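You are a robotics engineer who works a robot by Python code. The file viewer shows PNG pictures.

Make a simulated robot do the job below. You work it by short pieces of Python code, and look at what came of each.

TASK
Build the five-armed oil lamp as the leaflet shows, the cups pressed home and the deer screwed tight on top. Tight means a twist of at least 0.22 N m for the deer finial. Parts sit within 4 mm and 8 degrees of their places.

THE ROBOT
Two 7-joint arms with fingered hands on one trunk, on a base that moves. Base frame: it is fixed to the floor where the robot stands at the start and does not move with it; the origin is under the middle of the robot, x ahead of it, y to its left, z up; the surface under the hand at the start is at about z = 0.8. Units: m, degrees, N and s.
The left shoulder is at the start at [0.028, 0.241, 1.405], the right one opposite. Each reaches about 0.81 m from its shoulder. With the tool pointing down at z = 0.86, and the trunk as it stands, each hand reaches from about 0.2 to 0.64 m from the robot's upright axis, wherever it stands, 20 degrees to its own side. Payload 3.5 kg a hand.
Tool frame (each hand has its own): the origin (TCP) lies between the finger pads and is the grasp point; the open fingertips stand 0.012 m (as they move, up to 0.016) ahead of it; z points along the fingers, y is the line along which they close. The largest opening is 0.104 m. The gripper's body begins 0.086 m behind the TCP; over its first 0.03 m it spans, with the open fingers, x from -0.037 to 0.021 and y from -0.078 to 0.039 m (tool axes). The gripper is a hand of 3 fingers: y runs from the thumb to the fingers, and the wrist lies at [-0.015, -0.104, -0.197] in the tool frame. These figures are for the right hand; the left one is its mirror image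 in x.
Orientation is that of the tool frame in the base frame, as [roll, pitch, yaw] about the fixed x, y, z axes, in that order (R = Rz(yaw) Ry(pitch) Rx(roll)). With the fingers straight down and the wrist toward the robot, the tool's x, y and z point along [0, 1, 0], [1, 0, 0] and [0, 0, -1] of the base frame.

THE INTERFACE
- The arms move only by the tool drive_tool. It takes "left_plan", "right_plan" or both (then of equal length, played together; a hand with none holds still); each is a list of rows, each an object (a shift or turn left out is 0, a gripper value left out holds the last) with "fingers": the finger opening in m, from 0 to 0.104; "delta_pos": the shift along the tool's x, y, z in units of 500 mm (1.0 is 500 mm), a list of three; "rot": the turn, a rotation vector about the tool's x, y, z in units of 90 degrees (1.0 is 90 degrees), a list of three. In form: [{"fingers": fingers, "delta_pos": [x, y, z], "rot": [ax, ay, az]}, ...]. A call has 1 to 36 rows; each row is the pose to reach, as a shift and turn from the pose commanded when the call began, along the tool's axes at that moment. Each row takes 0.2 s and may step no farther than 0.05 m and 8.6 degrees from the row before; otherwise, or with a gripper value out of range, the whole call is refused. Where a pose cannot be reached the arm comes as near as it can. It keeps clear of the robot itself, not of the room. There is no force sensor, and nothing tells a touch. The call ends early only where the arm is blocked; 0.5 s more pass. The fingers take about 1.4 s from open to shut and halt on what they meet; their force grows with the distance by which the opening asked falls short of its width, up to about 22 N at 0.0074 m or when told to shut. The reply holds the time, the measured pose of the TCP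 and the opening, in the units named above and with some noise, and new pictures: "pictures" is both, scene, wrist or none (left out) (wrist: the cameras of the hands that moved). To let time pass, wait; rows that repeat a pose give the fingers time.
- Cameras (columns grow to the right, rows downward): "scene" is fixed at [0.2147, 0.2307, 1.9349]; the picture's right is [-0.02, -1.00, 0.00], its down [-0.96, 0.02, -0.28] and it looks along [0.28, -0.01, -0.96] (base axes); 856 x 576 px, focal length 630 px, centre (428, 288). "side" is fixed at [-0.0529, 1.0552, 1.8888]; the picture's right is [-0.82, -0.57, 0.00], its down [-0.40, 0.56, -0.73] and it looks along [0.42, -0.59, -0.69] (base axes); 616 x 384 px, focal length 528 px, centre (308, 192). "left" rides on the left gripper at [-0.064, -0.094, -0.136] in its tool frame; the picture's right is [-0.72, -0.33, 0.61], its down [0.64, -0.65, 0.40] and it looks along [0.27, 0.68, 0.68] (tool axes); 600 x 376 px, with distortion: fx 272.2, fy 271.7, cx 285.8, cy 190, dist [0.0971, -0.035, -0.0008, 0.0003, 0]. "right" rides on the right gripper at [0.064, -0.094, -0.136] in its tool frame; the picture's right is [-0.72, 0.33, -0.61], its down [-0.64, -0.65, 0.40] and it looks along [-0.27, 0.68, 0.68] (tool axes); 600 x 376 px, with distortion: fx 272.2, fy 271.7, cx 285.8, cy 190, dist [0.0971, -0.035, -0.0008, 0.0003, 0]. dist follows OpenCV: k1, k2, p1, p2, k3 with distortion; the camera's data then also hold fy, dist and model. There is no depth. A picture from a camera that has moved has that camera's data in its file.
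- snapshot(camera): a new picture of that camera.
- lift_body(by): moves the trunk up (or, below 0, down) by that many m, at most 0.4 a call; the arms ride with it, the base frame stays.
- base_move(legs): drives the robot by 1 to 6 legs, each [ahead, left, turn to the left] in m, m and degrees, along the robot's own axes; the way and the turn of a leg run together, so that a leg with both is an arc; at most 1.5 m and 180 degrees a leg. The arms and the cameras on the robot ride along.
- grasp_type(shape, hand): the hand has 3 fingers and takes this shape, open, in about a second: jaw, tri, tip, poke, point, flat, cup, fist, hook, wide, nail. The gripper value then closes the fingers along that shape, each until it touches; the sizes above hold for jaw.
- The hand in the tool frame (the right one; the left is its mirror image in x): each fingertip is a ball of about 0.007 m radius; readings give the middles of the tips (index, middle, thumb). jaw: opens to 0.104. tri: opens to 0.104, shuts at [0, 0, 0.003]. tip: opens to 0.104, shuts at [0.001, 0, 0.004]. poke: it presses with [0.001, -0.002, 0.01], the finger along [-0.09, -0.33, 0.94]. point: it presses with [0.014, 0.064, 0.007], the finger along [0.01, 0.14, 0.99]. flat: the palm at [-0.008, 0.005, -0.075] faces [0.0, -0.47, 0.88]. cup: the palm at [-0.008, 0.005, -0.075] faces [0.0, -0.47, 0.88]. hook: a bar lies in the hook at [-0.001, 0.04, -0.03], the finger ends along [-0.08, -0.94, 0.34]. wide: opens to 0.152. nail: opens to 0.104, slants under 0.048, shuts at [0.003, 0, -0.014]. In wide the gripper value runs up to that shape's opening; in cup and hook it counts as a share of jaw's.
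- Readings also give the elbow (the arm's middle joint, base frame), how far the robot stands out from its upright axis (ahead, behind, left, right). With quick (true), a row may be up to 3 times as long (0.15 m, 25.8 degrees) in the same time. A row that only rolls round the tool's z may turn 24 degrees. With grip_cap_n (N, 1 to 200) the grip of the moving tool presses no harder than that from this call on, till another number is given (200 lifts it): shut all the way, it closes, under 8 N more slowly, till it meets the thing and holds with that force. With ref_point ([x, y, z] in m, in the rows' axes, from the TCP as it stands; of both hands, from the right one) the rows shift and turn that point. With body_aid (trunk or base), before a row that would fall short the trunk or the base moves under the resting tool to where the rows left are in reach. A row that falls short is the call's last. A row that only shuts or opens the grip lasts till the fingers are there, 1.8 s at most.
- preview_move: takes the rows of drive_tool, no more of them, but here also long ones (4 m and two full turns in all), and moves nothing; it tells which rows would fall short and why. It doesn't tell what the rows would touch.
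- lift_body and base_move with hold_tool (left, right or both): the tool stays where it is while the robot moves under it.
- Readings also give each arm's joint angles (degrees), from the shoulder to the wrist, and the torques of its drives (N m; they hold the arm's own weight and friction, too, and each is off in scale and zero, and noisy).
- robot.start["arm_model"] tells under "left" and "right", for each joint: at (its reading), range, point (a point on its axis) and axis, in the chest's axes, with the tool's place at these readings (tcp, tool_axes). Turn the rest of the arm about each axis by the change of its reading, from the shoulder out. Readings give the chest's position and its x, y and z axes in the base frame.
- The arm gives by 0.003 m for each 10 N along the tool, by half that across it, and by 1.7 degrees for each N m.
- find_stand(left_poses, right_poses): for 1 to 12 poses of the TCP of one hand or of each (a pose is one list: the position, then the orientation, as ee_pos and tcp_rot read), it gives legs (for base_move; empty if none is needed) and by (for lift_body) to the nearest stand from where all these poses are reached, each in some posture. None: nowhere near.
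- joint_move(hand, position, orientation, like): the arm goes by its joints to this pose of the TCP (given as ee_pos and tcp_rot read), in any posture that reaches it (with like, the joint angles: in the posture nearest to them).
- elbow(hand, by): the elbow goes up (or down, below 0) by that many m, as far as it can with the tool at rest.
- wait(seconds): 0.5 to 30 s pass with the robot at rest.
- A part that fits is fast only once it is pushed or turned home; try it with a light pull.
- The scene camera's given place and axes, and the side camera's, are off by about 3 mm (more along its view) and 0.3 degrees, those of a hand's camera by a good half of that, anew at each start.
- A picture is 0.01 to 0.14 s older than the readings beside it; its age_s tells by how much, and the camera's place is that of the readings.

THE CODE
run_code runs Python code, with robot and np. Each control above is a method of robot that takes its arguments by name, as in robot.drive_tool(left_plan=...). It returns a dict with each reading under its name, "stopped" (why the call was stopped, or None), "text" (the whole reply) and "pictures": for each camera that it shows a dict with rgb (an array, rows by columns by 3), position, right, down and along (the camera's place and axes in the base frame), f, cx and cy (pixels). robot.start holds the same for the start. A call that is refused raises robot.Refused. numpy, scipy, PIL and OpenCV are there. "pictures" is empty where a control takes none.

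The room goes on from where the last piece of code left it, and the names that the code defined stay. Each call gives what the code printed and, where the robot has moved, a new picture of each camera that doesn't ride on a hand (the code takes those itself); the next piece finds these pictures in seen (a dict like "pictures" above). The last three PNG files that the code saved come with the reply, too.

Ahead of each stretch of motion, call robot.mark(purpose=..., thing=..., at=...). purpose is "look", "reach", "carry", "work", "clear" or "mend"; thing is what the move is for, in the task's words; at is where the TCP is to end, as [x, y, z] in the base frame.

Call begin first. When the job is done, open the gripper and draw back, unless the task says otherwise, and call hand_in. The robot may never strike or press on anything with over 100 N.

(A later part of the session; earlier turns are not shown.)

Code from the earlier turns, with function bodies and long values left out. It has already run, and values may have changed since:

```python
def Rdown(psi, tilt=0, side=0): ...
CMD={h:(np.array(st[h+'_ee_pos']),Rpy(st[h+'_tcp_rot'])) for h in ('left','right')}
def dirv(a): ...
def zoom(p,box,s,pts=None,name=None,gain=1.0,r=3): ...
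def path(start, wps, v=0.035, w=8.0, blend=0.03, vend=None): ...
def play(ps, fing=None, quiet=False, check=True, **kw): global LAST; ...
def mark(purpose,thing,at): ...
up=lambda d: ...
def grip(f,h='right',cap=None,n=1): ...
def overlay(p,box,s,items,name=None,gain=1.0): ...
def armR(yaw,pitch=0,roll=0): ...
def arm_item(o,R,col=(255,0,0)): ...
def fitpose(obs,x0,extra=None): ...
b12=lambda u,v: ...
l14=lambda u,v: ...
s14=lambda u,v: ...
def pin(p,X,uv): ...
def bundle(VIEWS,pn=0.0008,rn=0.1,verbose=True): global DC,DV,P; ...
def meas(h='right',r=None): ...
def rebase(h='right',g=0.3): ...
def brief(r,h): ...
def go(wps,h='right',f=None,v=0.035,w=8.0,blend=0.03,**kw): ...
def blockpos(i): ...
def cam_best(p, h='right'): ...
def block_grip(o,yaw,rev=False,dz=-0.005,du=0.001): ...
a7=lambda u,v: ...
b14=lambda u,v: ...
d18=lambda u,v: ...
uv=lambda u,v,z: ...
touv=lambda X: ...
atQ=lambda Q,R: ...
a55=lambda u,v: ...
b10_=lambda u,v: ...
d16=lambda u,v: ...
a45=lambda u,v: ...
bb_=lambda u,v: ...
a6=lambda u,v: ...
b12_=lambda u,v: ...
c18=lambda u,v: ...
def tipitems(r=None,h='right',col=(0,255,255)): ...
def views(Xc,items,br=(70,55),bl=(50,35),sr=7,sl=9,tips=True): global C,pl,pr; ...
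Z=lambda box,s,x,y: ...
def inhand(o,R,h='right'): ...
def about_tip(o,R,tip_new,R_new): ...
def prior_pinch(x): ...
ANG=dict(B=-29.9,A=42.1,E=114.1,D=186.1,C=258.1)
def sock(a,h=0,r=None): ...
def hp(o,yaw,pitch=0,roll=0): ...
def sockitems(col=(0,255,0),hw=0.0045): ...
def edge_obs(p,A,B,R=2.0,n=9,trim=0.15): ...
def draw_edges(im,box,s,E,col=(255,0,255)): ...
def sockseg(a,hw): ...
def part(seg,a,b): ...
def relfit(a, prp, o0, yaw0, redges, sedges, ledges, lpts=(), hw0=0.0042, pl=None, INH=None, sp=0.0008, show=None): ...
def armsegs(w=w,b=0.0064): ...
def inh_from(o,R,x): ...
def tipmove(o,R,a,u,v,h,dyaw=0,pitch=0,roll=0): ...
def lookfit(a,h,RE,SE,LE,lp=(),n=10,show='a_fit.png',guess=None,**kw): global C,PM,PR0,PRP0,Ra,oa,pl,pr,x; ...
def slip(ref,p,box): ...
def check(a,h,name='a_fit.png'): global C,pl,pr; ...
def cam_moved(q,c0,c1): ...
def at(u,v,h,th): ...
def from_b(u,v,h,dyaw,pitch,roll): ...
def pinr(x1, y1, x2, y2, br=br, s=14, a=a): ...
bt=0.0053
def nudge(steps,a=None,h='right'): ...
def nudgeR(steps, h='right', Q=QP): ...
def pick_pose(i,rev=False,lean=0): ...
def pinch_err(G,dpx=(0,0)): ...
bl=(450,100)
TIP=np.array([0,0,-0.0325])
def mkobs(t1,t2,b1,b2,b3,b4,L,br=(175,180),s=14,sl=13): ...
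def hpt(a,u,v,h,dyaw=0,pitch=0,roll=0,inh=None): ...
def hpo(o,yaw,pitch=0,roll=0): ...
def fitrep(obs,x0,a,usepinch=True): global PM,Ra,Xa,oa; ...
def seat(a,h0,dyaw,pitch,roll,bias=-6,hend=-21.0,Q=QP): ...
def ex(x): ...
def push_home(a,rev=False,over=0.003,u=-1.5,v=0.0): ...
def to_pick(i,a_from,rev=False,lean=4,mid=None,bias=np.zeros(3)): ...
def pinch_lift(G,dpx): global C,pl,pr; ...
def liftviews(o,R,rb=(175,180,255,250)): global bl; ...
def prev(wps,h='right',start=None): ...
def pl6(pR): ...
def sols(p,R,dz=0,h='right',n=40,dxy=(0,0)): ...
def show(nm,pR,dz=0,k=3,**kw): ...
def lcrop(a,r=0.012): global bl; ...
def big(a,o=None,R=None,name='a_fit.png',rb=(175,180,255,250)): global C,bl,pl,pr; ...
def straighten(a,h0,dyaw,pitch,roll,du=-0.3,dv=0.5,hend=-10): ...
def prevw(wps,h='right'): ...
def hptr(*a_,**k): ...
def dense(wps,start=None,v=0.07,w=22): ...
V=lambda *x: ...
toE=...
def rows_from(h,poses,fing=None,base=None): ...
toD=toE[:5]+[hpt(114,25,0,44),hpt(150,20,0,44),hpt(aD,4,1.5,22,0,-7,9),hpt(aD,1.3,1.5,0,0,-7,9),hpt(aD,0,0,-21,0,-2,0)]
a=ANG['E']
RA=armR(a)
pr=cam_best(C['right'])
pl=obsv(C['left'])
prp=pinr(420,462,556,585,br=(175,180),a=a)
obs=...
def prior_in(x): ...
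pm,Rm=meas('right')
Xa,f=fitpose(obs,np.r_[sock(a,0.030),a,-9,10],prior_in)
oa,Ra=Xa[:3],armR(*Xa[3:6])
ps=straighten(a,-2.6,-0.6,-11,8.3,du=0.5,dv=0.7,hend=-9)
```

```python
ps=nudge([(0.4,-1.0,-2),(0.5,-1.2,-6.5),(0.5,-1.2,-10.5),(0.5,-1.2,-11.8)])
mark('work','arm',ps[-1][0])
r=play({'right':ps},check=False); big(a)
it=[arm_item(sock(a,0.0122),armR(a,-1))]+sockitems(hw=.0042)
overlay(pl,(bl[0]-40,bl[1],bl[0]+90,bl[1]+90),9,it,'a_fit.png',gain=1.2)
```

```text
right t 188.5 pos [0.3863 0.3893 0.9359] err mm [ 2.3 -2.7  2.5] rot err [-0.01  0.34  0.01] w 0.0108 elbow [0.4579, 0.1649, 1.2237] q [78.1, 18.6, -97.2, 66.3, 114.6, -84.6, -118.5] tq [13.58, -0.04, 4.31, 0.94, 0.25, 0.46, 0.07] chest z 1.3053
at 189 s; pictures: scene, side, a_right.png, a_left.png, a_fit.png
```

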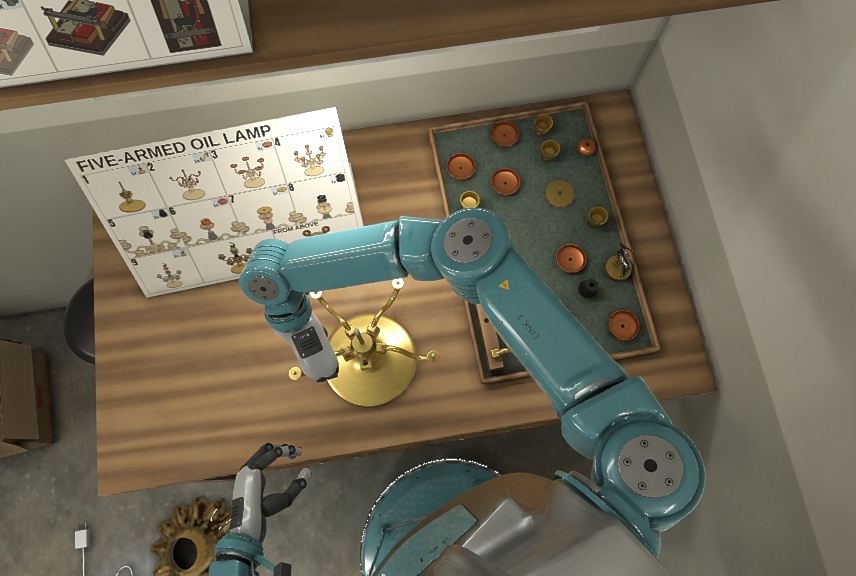

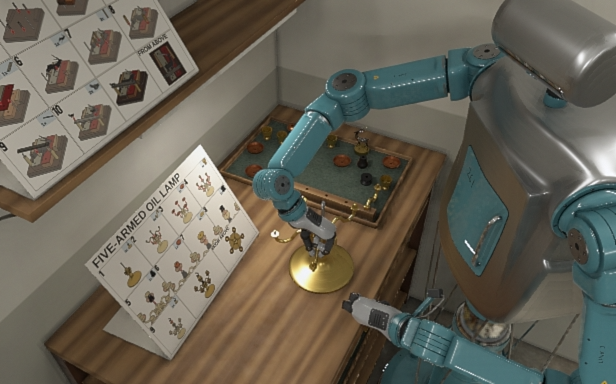

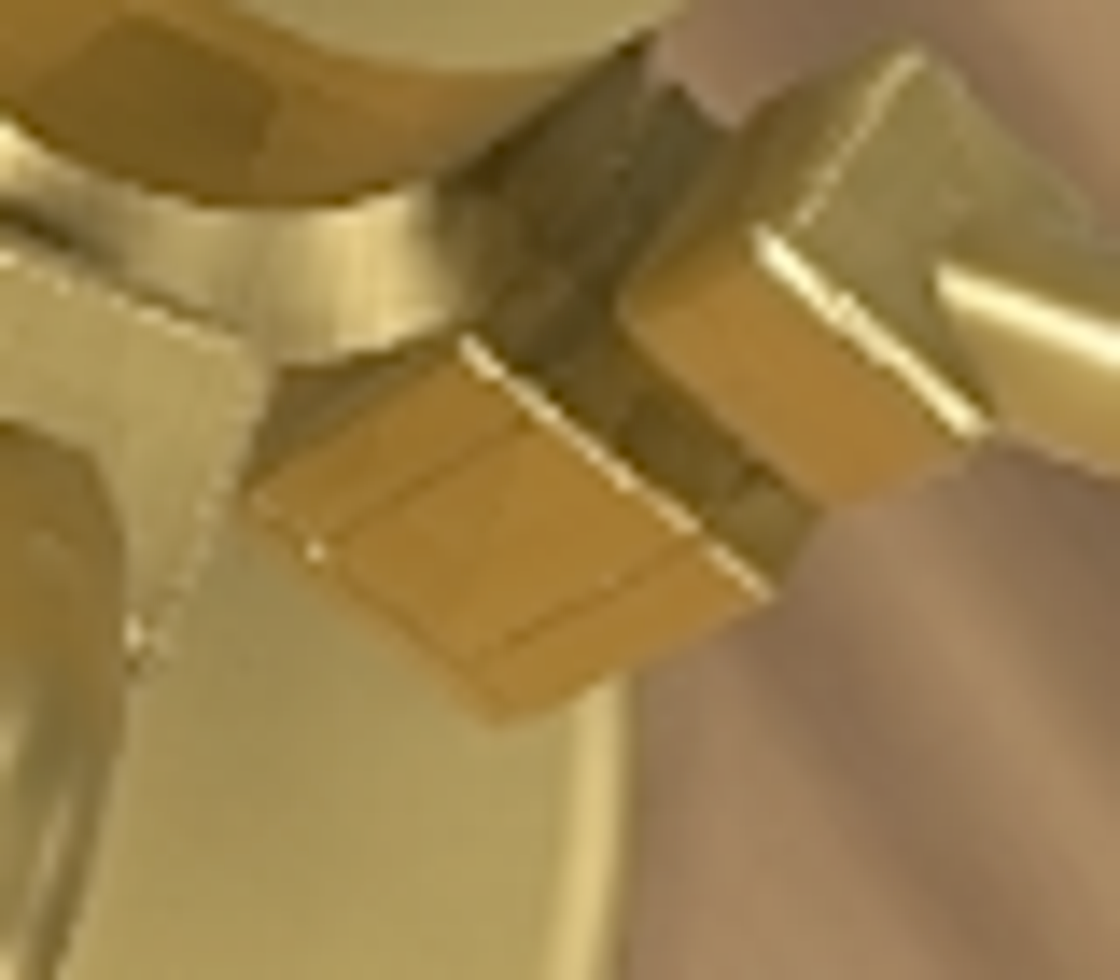

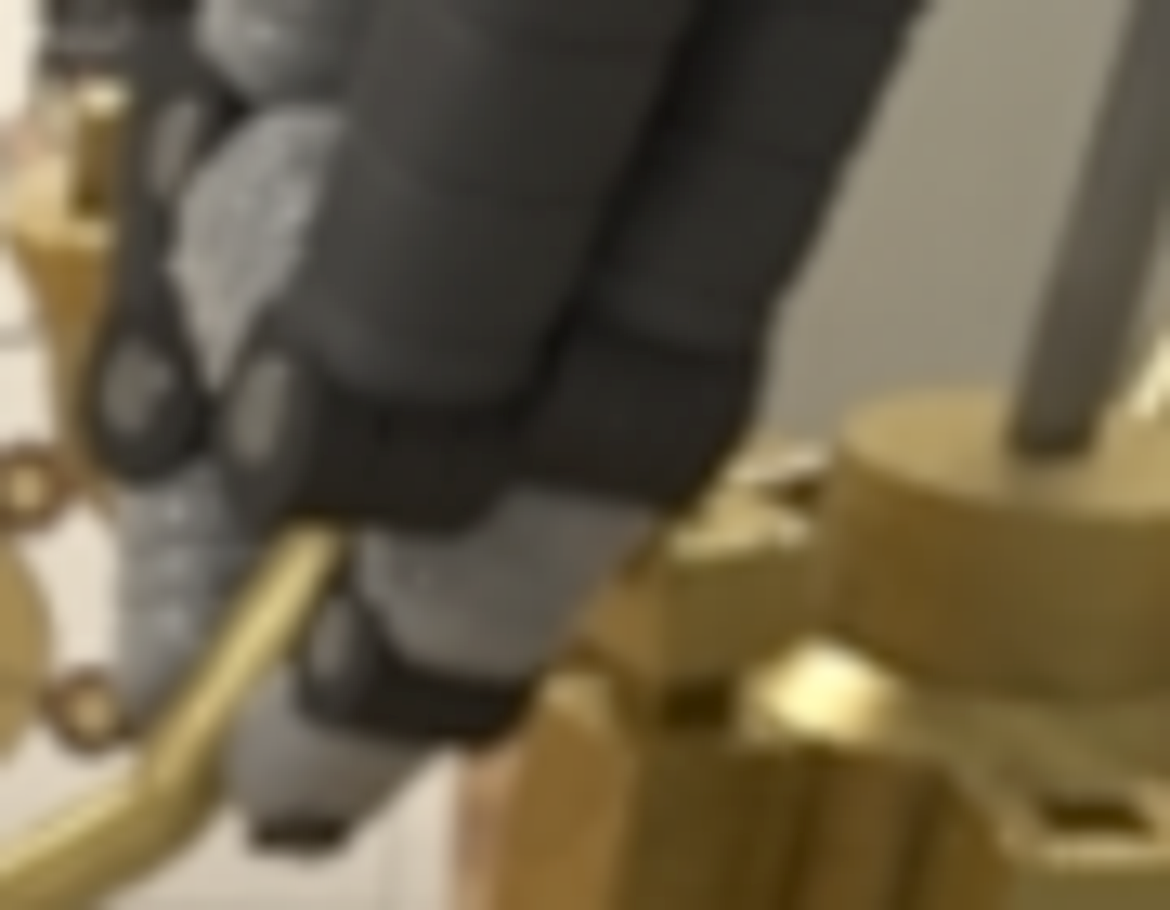

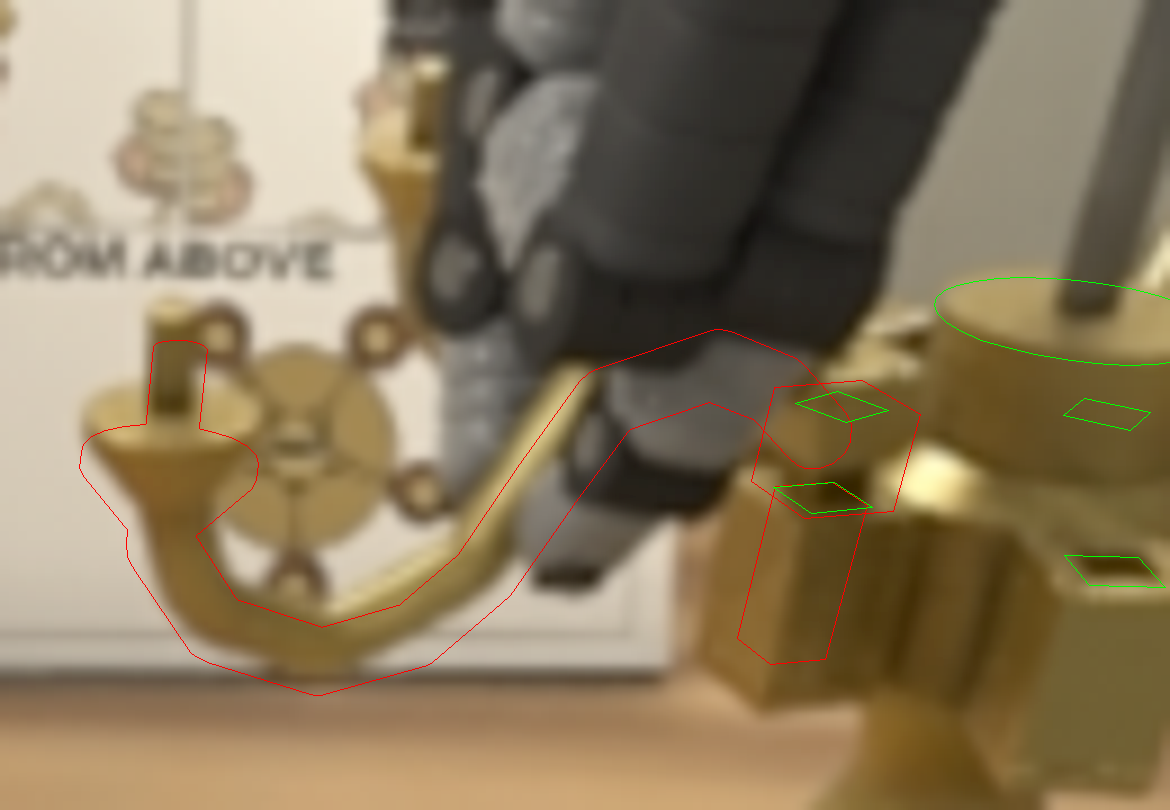

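```python
mark('clear','arm',CMD['right'][0])
r=grip(0.022); big(a)
overlay(pl,(bl[0]-40,bl[1],bl[0]+90,bl[1]+90),9,it,'a_fit.png',gain=1.2)
```

```text
right t 190.1 pos [0.3863 0.3897 0.9351] err mm [ 2.4 -2.3  1.7] rot err [0.03 0.34 0.01] w 0.0214 elbow [0.458, 0.1642, 1.2241] q [78.0, 18.5, -97.2, 66.1, 114.5, -84.5, -118.6] tq [14.24, -0.06, 4.34, 1.19, 0.48, -0.3, 0.18] chest z 1.3053 
tips [[0.0003, 0.0175, 0.004], [-0.0087, -0.0042, -0.0487], [-0.0002, -0.0187, 0.0029]]
at 190 s; pictures: scene, side, a_right.png, a_left.png, a_fit.png
```

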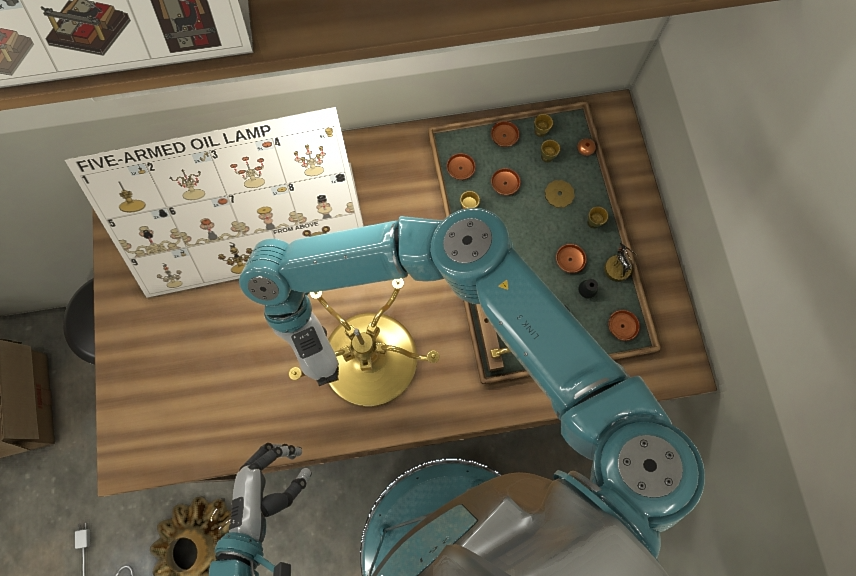

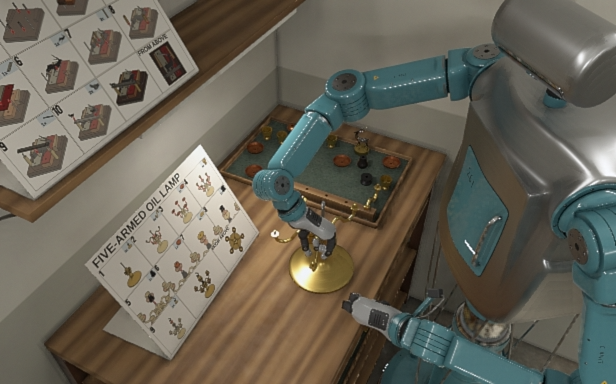

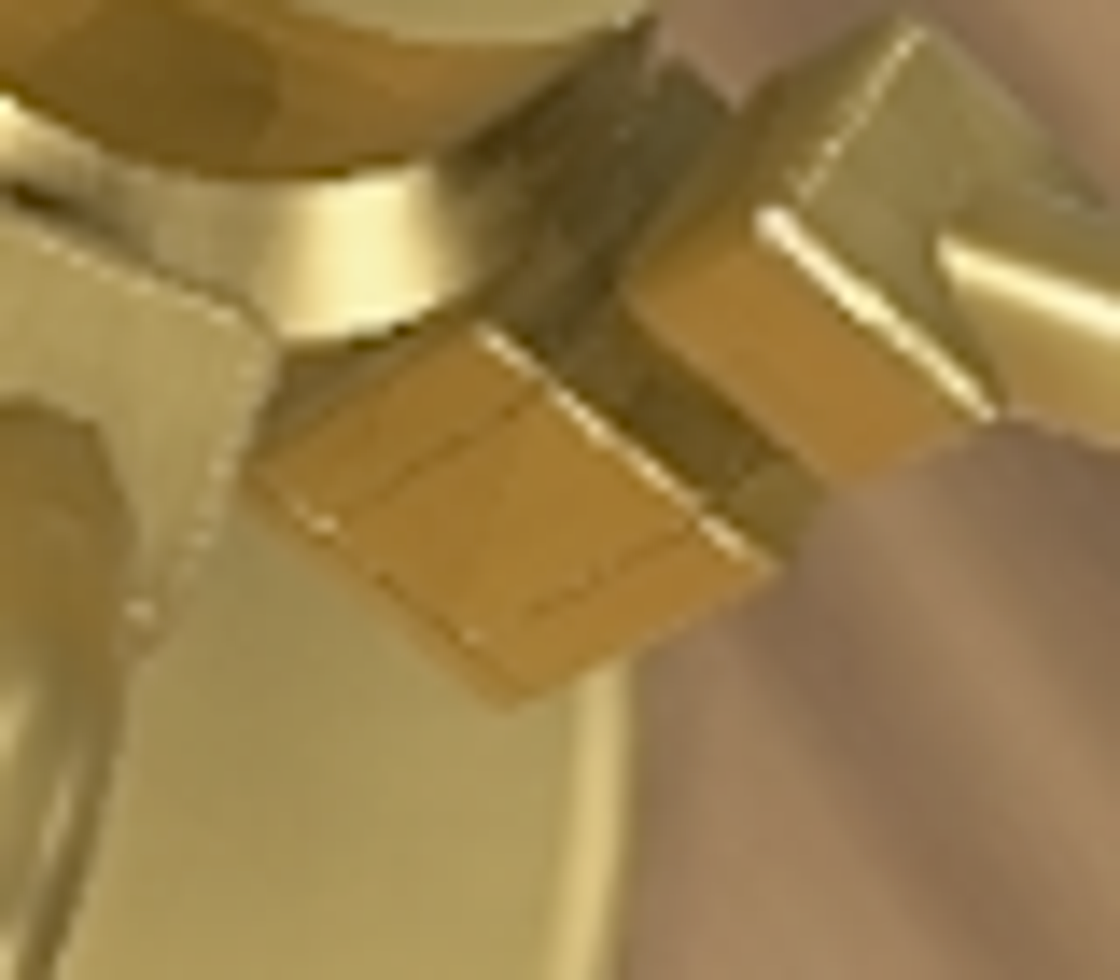

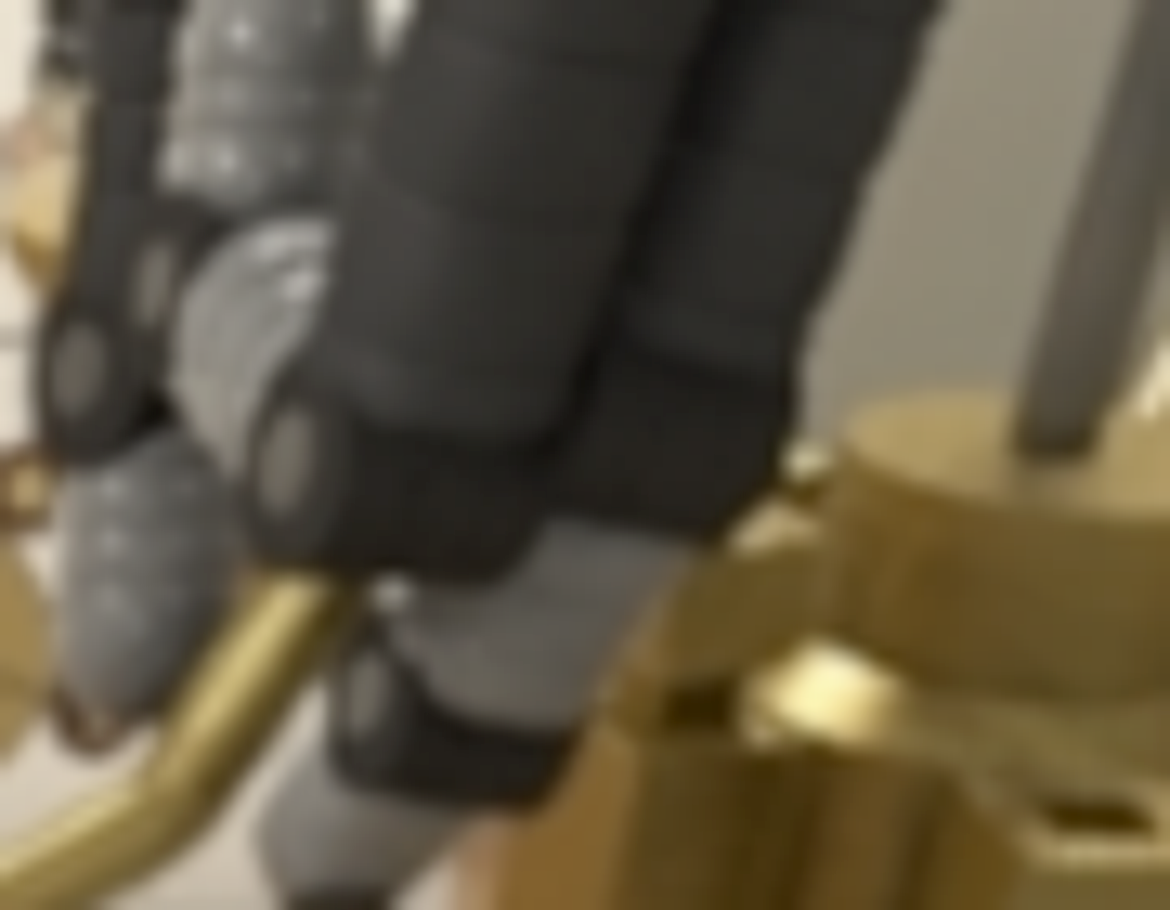

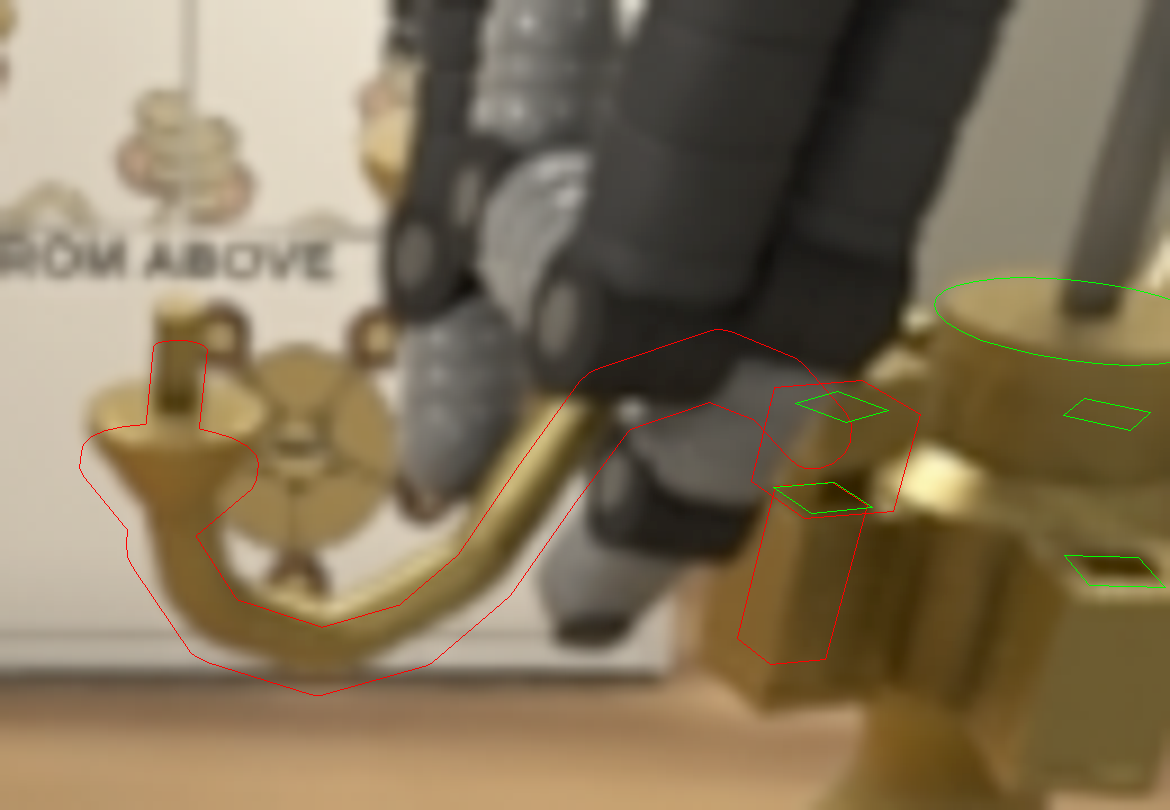

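```python
r=push_home(a,over=0.0015,u=0.5,v=2.3); big(a)
overlay(pl,(bl[0]-40,bl[1],bl[0]+90,bl[1]+90),9,it,'a_fit.png',gain=1.2)
```

```text
right t 190.4 pos [0.3864 0.3897 0.9351] err mm [ 2.5 -2.3  1.7] rot err [0.03 0.34 0.01] w 0.0231 elbow [0.458, 0.1642, 1.2241] q [78.0, 18.5, -97.2, 66.1, 114.5, -84.5, -118.6] tq [14.14, -0.05, 4.45, 1.13, 0.5, -0.29, 0.18] chest z 1.3053 
right t 192.9 pos [0.3999 0.3534 0.9524] err mm [ 1.1 -1.1  2.2] rot err [ 0.25  0.04 -0.1 ] w 0.0 elbow [0.4524, 0.1839, 1.2308] q [80.8, 14.8, -101.4, 61.2, 115.5, -96.4, -112.2] tq [12.4, -0.71, 3.32, 0.07, 0.07, 0.2, 0.07] chest z 1.3057 
[[0.0018, 0.0032, 0.004], [-0.0086, -0.0043, -0.051], [0.0001, -0.0074, 0.003]]
at 193 s; pictures: scene, side, a_right.png, a_left.png, a_fit.png
```

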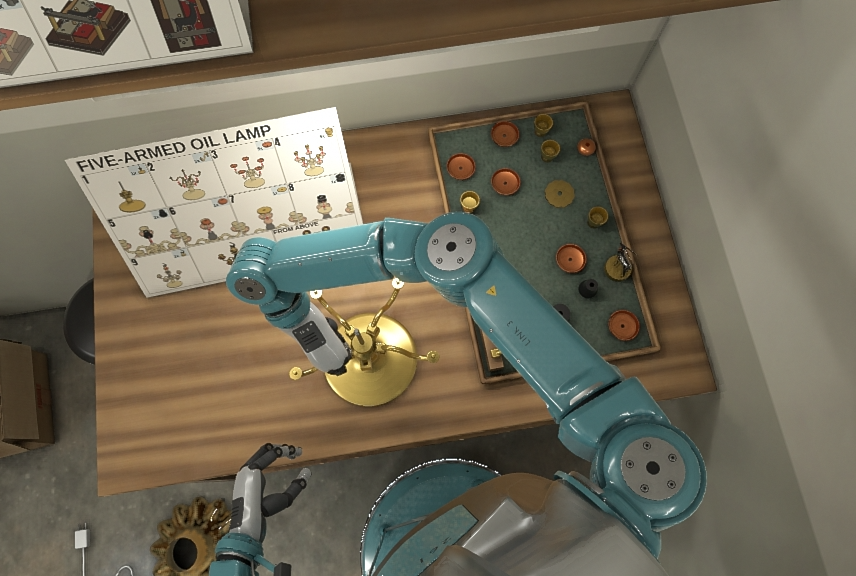

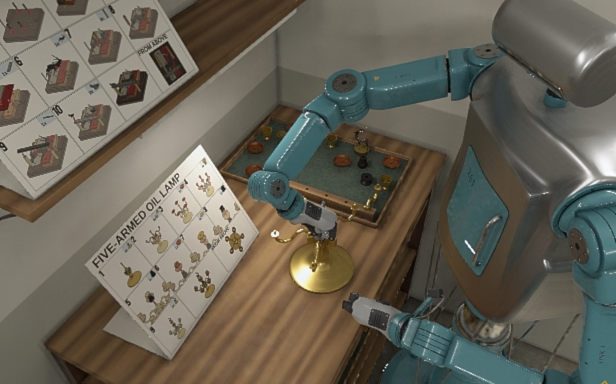

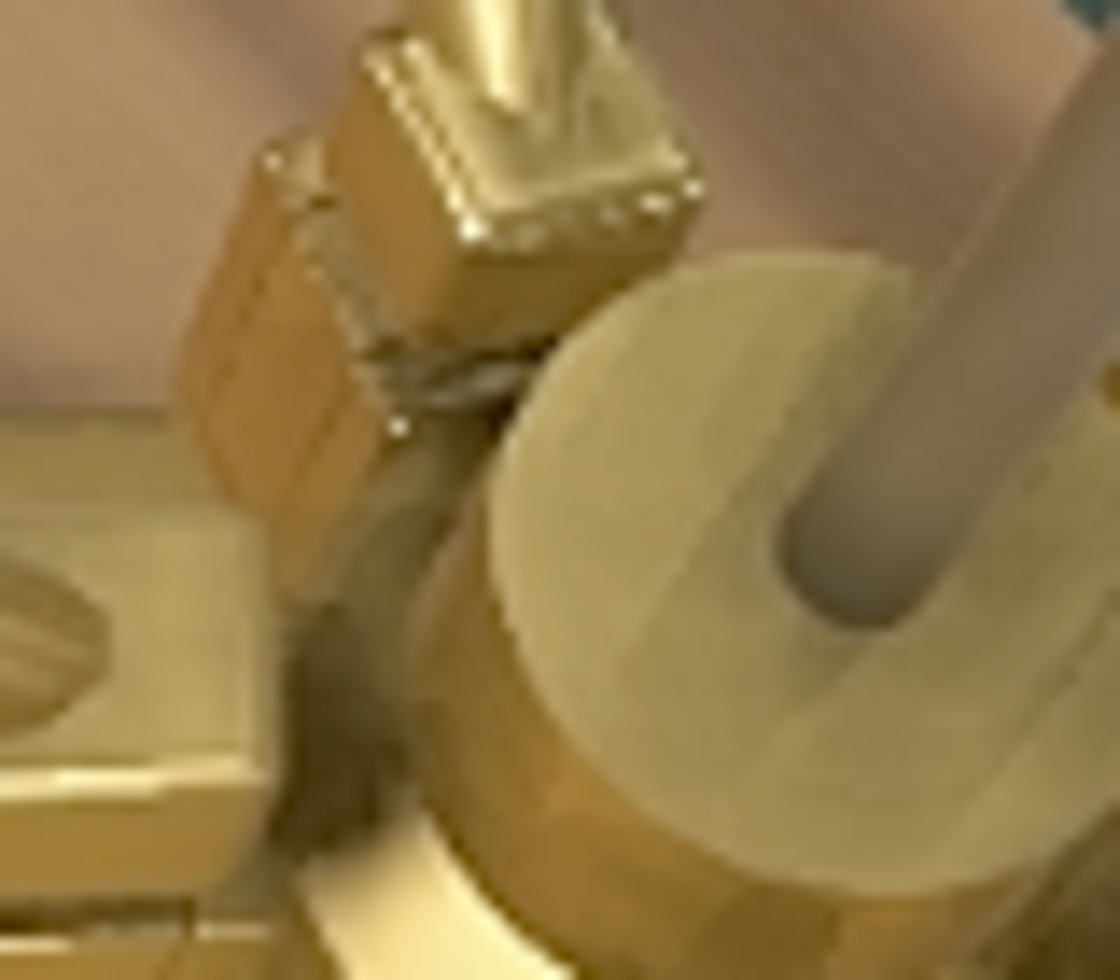

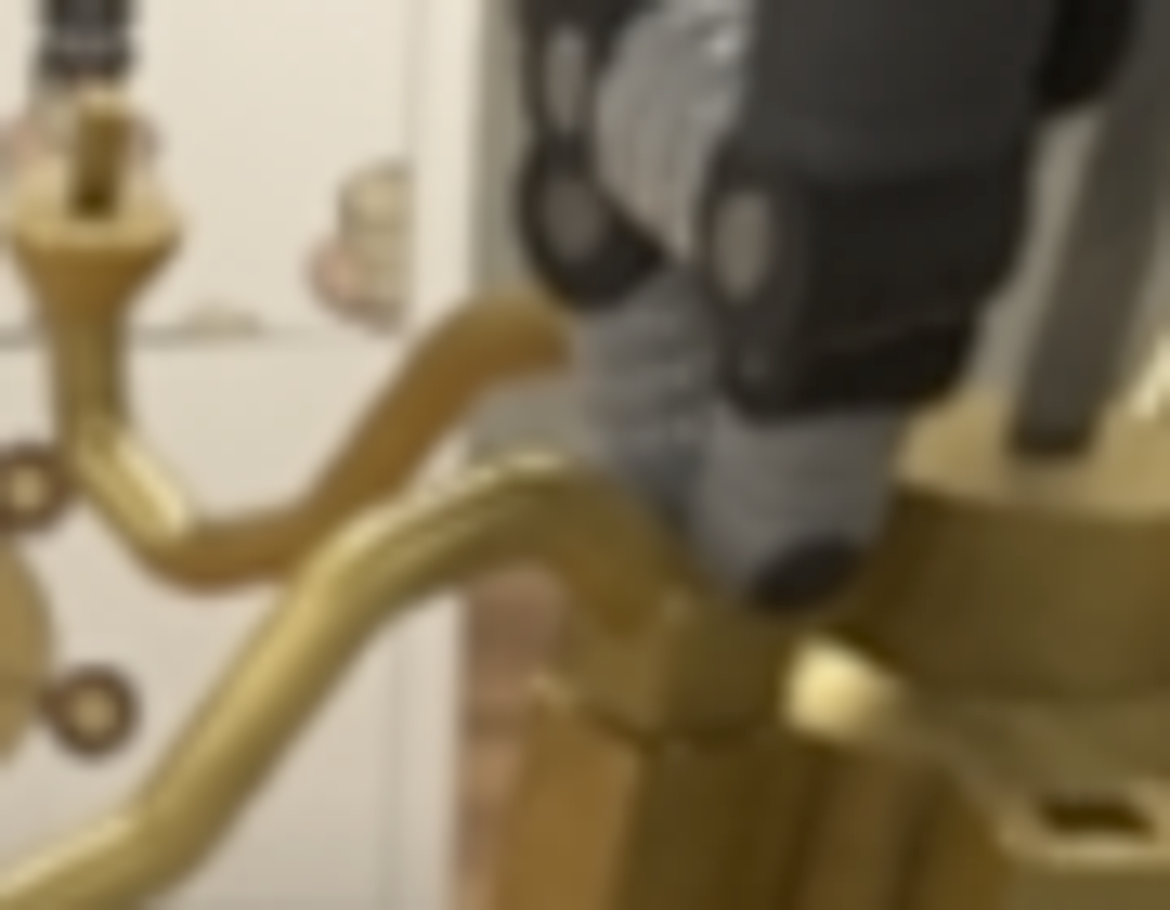

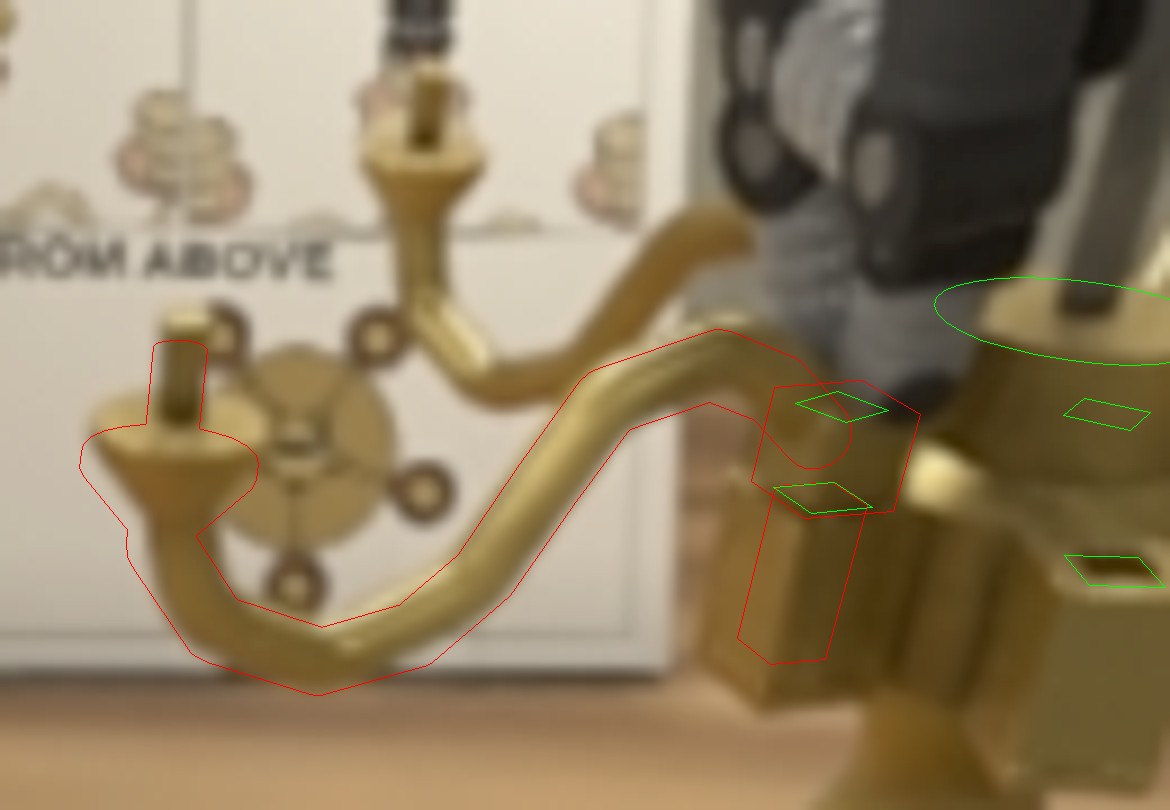

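```python
o1,R1,G1,(pg,Rg)=pick_pose(5,False,4); print(o1,pg)
p0,R0=CMD['right']
mid=[(toE[5][0]+up(0.005),Rdown(181)),(toE[3][0],Rdown(140)),(toE[2][0],Rdown(95)),(V(0.51,0.19,0.985),Rdown(50)),(V(0.46,0.07,0.91),Rdown(20,0,2))]
wps=[(p0+up(0.03)+0.012*dirv(a),R0)]+mid+[(pg+up(0.028),Rg),(pg,Rg)]
ps=path(CMD['right'],wps,v=0.035,w=8.2,blend=0.025); print(len(ps))
print(robot.preview_move(right_plan=rows_from('right',ps))['text'])
for p in ps[::2]: print(pl6(p))
print([pl6(p) for p in toD])
```

```text
[0.4108 0.1053 0.8468] [0.4181 0.0661 0.84  ]
29
every row is in reach
right fingertips at the last pose, as now bent (base frame): [[0.421, 0.069, 0.836], [0.417, 0.053, 0.89], [0.412, 0.065, 0.837]]
[0.397, 0.3586, 0.9613, -180.0, -12.0, -65.9]
[0.4022, 0.3851, 0.989, -179.4, -7.1, -75.4]
[0.4164, 0.4109, 1.0006, -179.9, -0.5, -89.9]
[0.4407, 0.4089, 1.0012, -180.0, 0.0, -105.7]
[0.4658, 0.4047, 1.0009, -180.0, 0.0, -121.6]
[0.487, 0.3914, 1.0006, -180.0, 0.0, -137.6]
[0.504, 0.3681, 1.0001, -180.0, 0.0, -153.5]
[0.5211, 0.3444, 0.9996, -180.0, 0.0, -169.7]
[0.5228, 0.302, 0.996, -180.0, 0.0, 174.4]
[0.5169, 0.25, 0.9909, -180.0, 0.0, 158.4]
[0.5104, 0.1979, 0.9849, 180.0, -0.0, 142.5]
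[0.4908, 0.144, 0.9562, 179.9, -0.8, 128.5]
[0.4678, 0.0888, 0.9218, 179.9, -1.7, 114.7]
[0.4293, 0.0671, 0.8782, 180.0, -3.5, 102.3]
[0.4181, 0.0661, 0.84, -180.0, -4.0, 99.5]
[[0.5379, 0.0948, 0.9231, -179.8, -0.5, 117.3], [0.5316, 0.2137, 0.9968, -179.8, -0.5, 139.3], [0.5268, 0.3366, 0.9995, -179.8, 0.5, -175.7], [0.479, 0.4025, 1.0008, 178.2, 2.5, -130.7], [0.44, 0.415, 0.998, 176.2, 4.4, -105.7], [0.3765, 0.4134, 0.9988, -179.8, -0.5, -66.7], [0.3375, 0.3724, 0.9988, -179.8, -0.5, -30.7], [0.3446, 0.3233, 0.981, 171.1, 6.4, 5.5], [0.3473, 0.3236, 0.959, 171.1, 6.4, 5.5], [0.3465, 0.321, 0.9351, -179.8, 1.5, 5.4]]
at 193 s; pictures: scene, side
```

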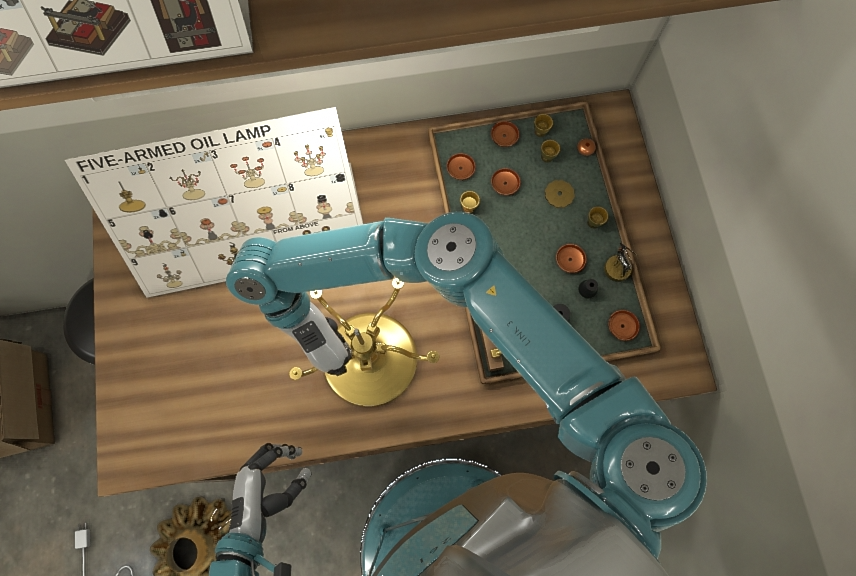

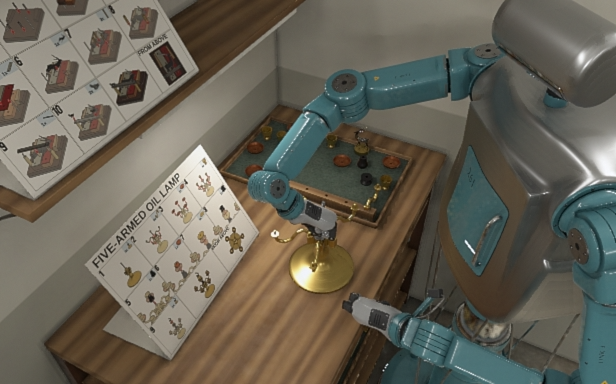

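```python
wps=[(p0+up(0.03)+0.012*dirv(a),R0)]+mid[:-1]+[(V(0.45,0.075,0.915),Rdown(20,0,2)),(pg+up(0.034),Rg),(pg,Rg)]
ps=path(CMD['right'],wps,v=0.035,w=8.2,blend=0.015); n=len(ps)
ps=ps[:-1]+[(pg+up(0.006),Rg),(pg,Rg)]; n=len(ps)
mark('reach','arm',pg)
r=play({'right':ps},{'right':[0,0,0,0.011]+[0.022]*(n-4)}); print(n,r['right_fingertips'])
views(G1,[arm_item(o1+up(0.0012),R1)],br=(70,55),bl=(50,32),sr=7,sl=10)
overlay(pl,(bl[0]-40,bl[1],bl[0]+90,bl[1]+90),9,it,'a_fit.png',gain=1.2)
```

```text
right t 199.1 pos [0.4182 0.0676 0.8399] err mm [ 0.1  1.5 -0.1] rot err [ 0.12 -0.08 -0.19] w 0.0232 elbow [0.4499, -0.1417, 1.2228] q [54.4, 74.8, -126.7, 131.6, -15.7, -74.6, 138.6] tq [3.42, 5.74, 1.93, 3.7, -0.19, -0.44, 0.16] chest z 1.3022 
29 [[-0.0001, 0.018, 0.0042], [-0.0077, -0.0045, -0.0474], [0.0003, -0.0189, 0.0022]]
right box (203, 191, 343, 301) 7
left box (567, 191, 667, 255) 10
at 199 s; pictures: scene, side, a_right.png, a_left.png, a_fit.png
```

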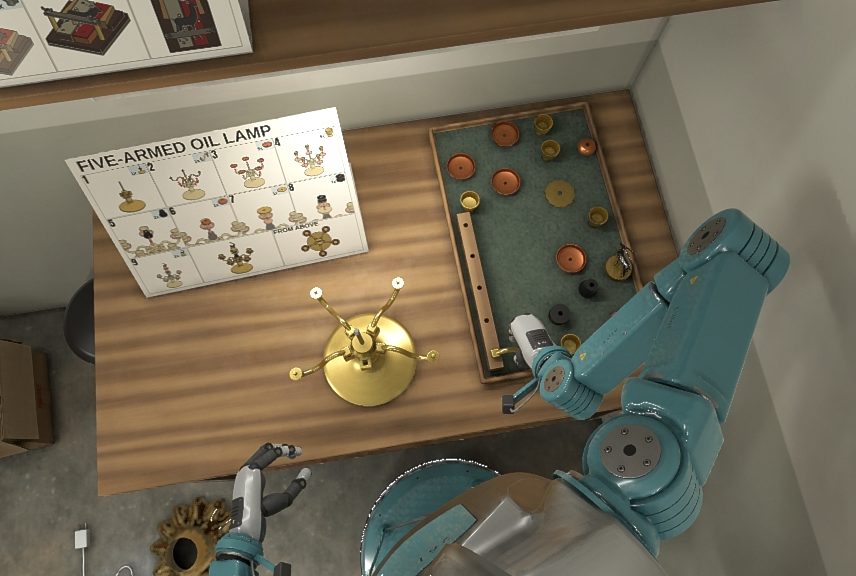

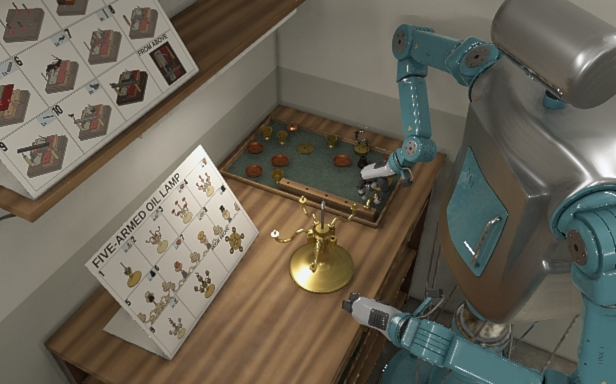

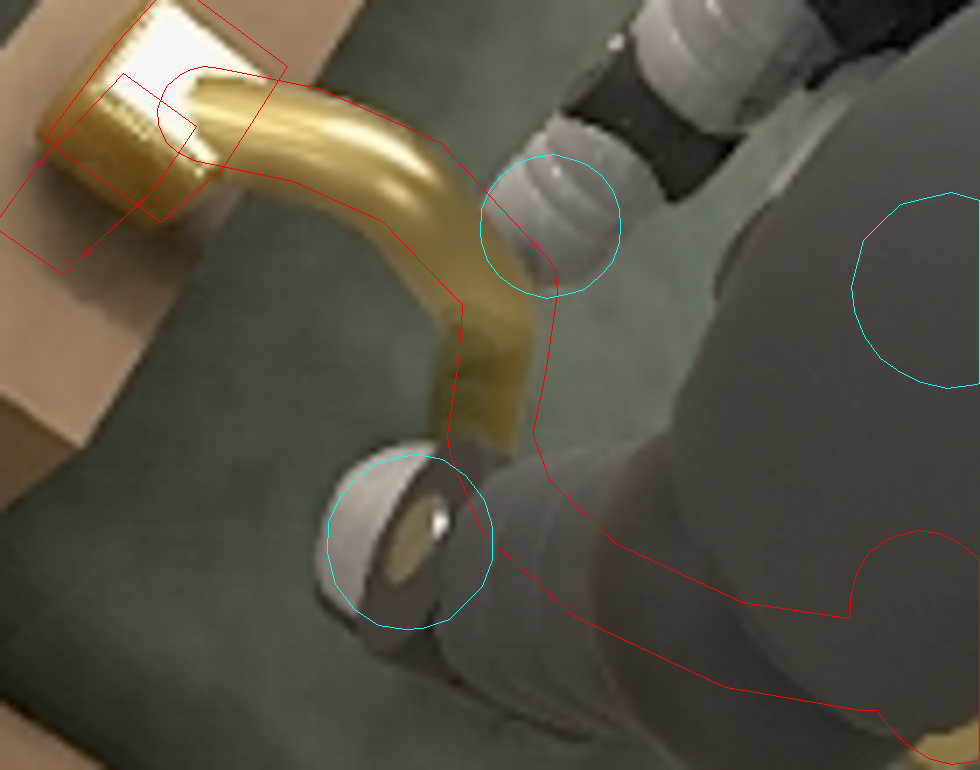

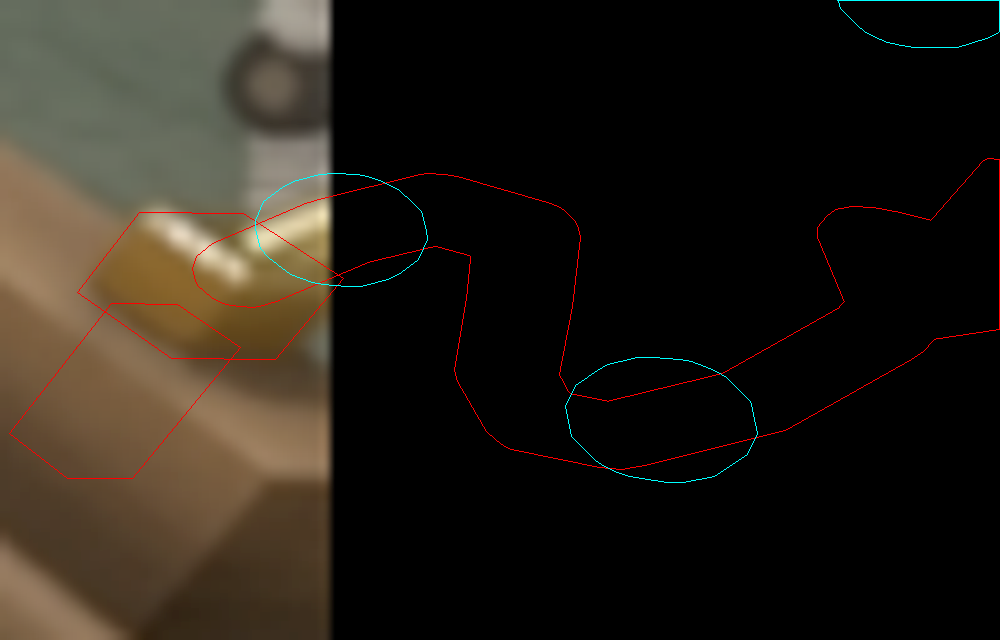

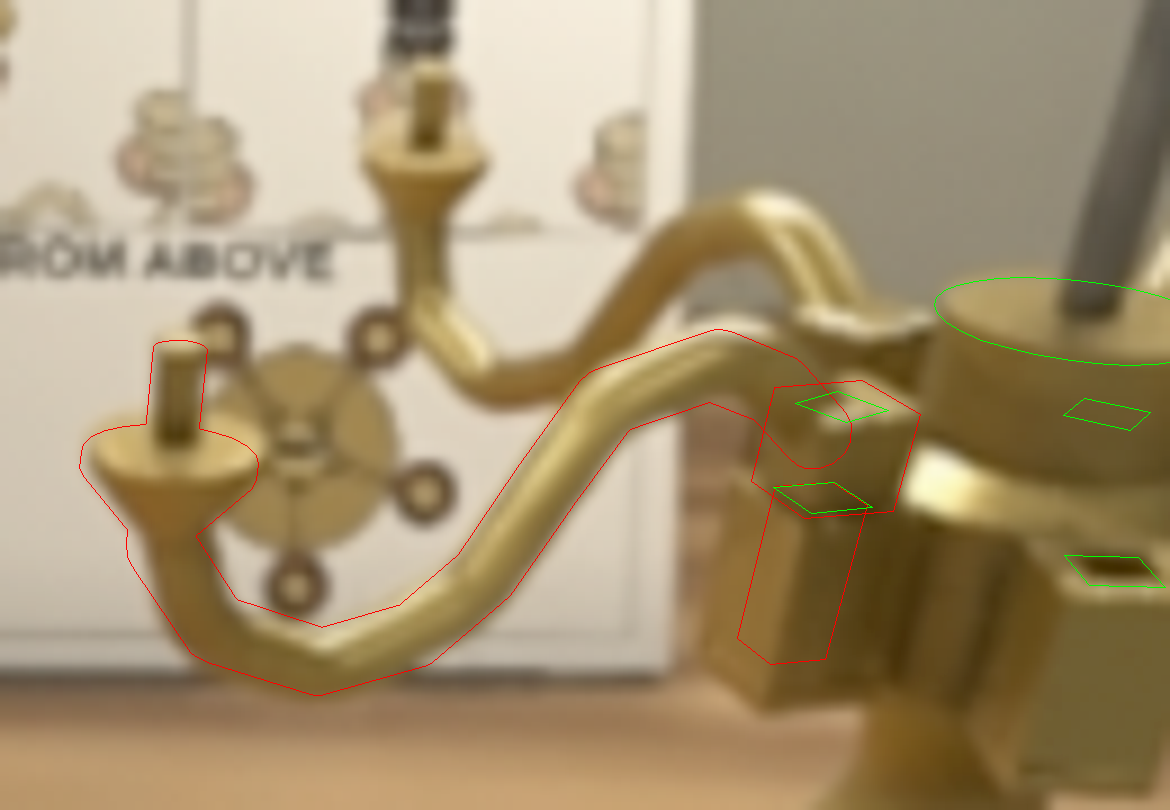

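```python
pinch_lift(G1,(-2.2,0.2))
zoom(pr,(175,180,255,250),14,name='a_right.png',gain=1.3)
a=ANG['D']; RA=armR(a)
p0,R0=CMD['right']
wps=[(p0+np.array([0.008,0.0,0.010]),R0),hpo((0.50,0.125,0.925),-65)]+toD[1:7]+[hpt(a,5,2.0,24,0,-8.5,8.5),hpt(a,2.0,2.0,13,0,-8.5,8.5),hpt(a,2.0,2.0,5.5,0,-8.5,8.5)]
ps=path(CMD['right'],wps,v=0.03,w=8,blend=0.02); print(len(ps))
k=int(np.ceil(len(ps)/36))
print(robot.preview_move(right_plan=rows_from('right',ps[len(ps)%k+k-1::k] if k>1 else ps))['text'])
for p in ps[::2]: print(pl6(p))
```

```text
G - pinch, tool mm [-0.5 -0.9  0.6]
right t 200.6 pos [0.418  0.0659 0.8387] err mm [ 0.7  0.4 -0.6] rot err [ 0.06 -0.15 -0.29] w 0.0105 elbow [0.4445, -0.1409, 1.2223] q [54.1, 74.9, -126.8, 131.6, -16.1, -74.5, 138.8] tq [3.72, 5.87, 1.65, 3.52, -0.25, -0.37, 0.18] chest z 1.3022 
right t 201.8 pos [0.418  0.066  0.8384] err mm [ 0.7  0.6 -0.9] rot err [ 0.07 -0.14 -0.29] w 0.0053 elbow [0.4471, -0.1424, 1.2255] q [54.1, 74.9, -126.9, 131.5, -16.1, -74.5, 138.9] tq [3.17, 5.59, 1.77, 3.54, -0.27, -0.51, 0.19] chest z 1.3022 
tips [[0.001, 0.008, 0.0038], [-0.009, -0.0031, -0.0515], [-0.0004, -0.0102, 0.003]]
right t 203.1 pos [0.4171 0.0666 0.8698] err mm [-0.3  1.1  0.5] rot err [ 0.01 -0.15 -0.16] w 0.004 elbow [0.4383, -0.1602, 1.2431] q [56.0, 80.0, -125.5, 137.7, -14.5, -75.1, 134.1] tq [3.36, 5.96, 2.06, 3.77, -0.3, -0.45, 0.16] chest z 1.3022 
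[[0.0008, 0.0084, 0.0042], [-0.0079, -0.0028, -0.0576], [-0.0004, -0.0102, 0.003]]
40
every row is in reach
right fingertips at the last pose, as now bent (base frame): [[0.35, 0.313, 0.963], [0.347, 0.334, 1.024], [0.347, 0.332, 0.961]]
[0.4253, 0.0663, 0.8766, 180.0, -3.9, 100.0]
[0.4754, 0.0784, 0.9007, -180.0, -2.1, 107.7]
[0.5171, 0.1005, 0.9253, -179.8, -0.5, 116.6]
[0.5237, 0.15, 0.9566, -179.8, -0.5, 126.5]
[0.5298, 0.1998, 0.988, -179.8, -0.5, 136.5]
[0.5304, 0.2447, 0.9975, -179.9, -0.3, 150.6]
[0.5287, 0.2877, 0.9984, -179.9, 0.1, 166.4]
[0.5266, 0.3301, 0.9993, -179.9, 0.5, -177.9]
[0.5124, 0.3565, 0.9999, 179.4, 0.9, -162.2]
[0.4957, 0.3795, 1.0003, 178.7, 1.6, -146.4]
[0.4784, 0.4012, 1.0006, 178.1, 2.5, -130.7]
[0.4547, 0.4103, 0.9991, 176.8, 3.6, -115.1]
[0.43, 0.4148, 0.9981, 177.0, 3.9, -99.5]
[0.4045, 0.4141, 0.9984, 178.8, 2.0, -83.9]
[0.3794, 0.4127, 0.9987, -179.9, -0.2, -68.3]
[0.3612, 0.3973, 0.9988, -179.8, -0.5, -52.6]
[0.3441, 0.3794, 0.9988, -179.8, -0.5, -36.9]
[0.3392, 0.36, 0.9951, 177.6, 1.0, -21.6]
[0.3421, 0.3396, 0.989, 173.9, 4.4, -6.8]
[0.3462, 0.3232, 0.975, 171.7, 7.8, 5.2]
at 203 s; pictures: scene, side, a_right.png
```

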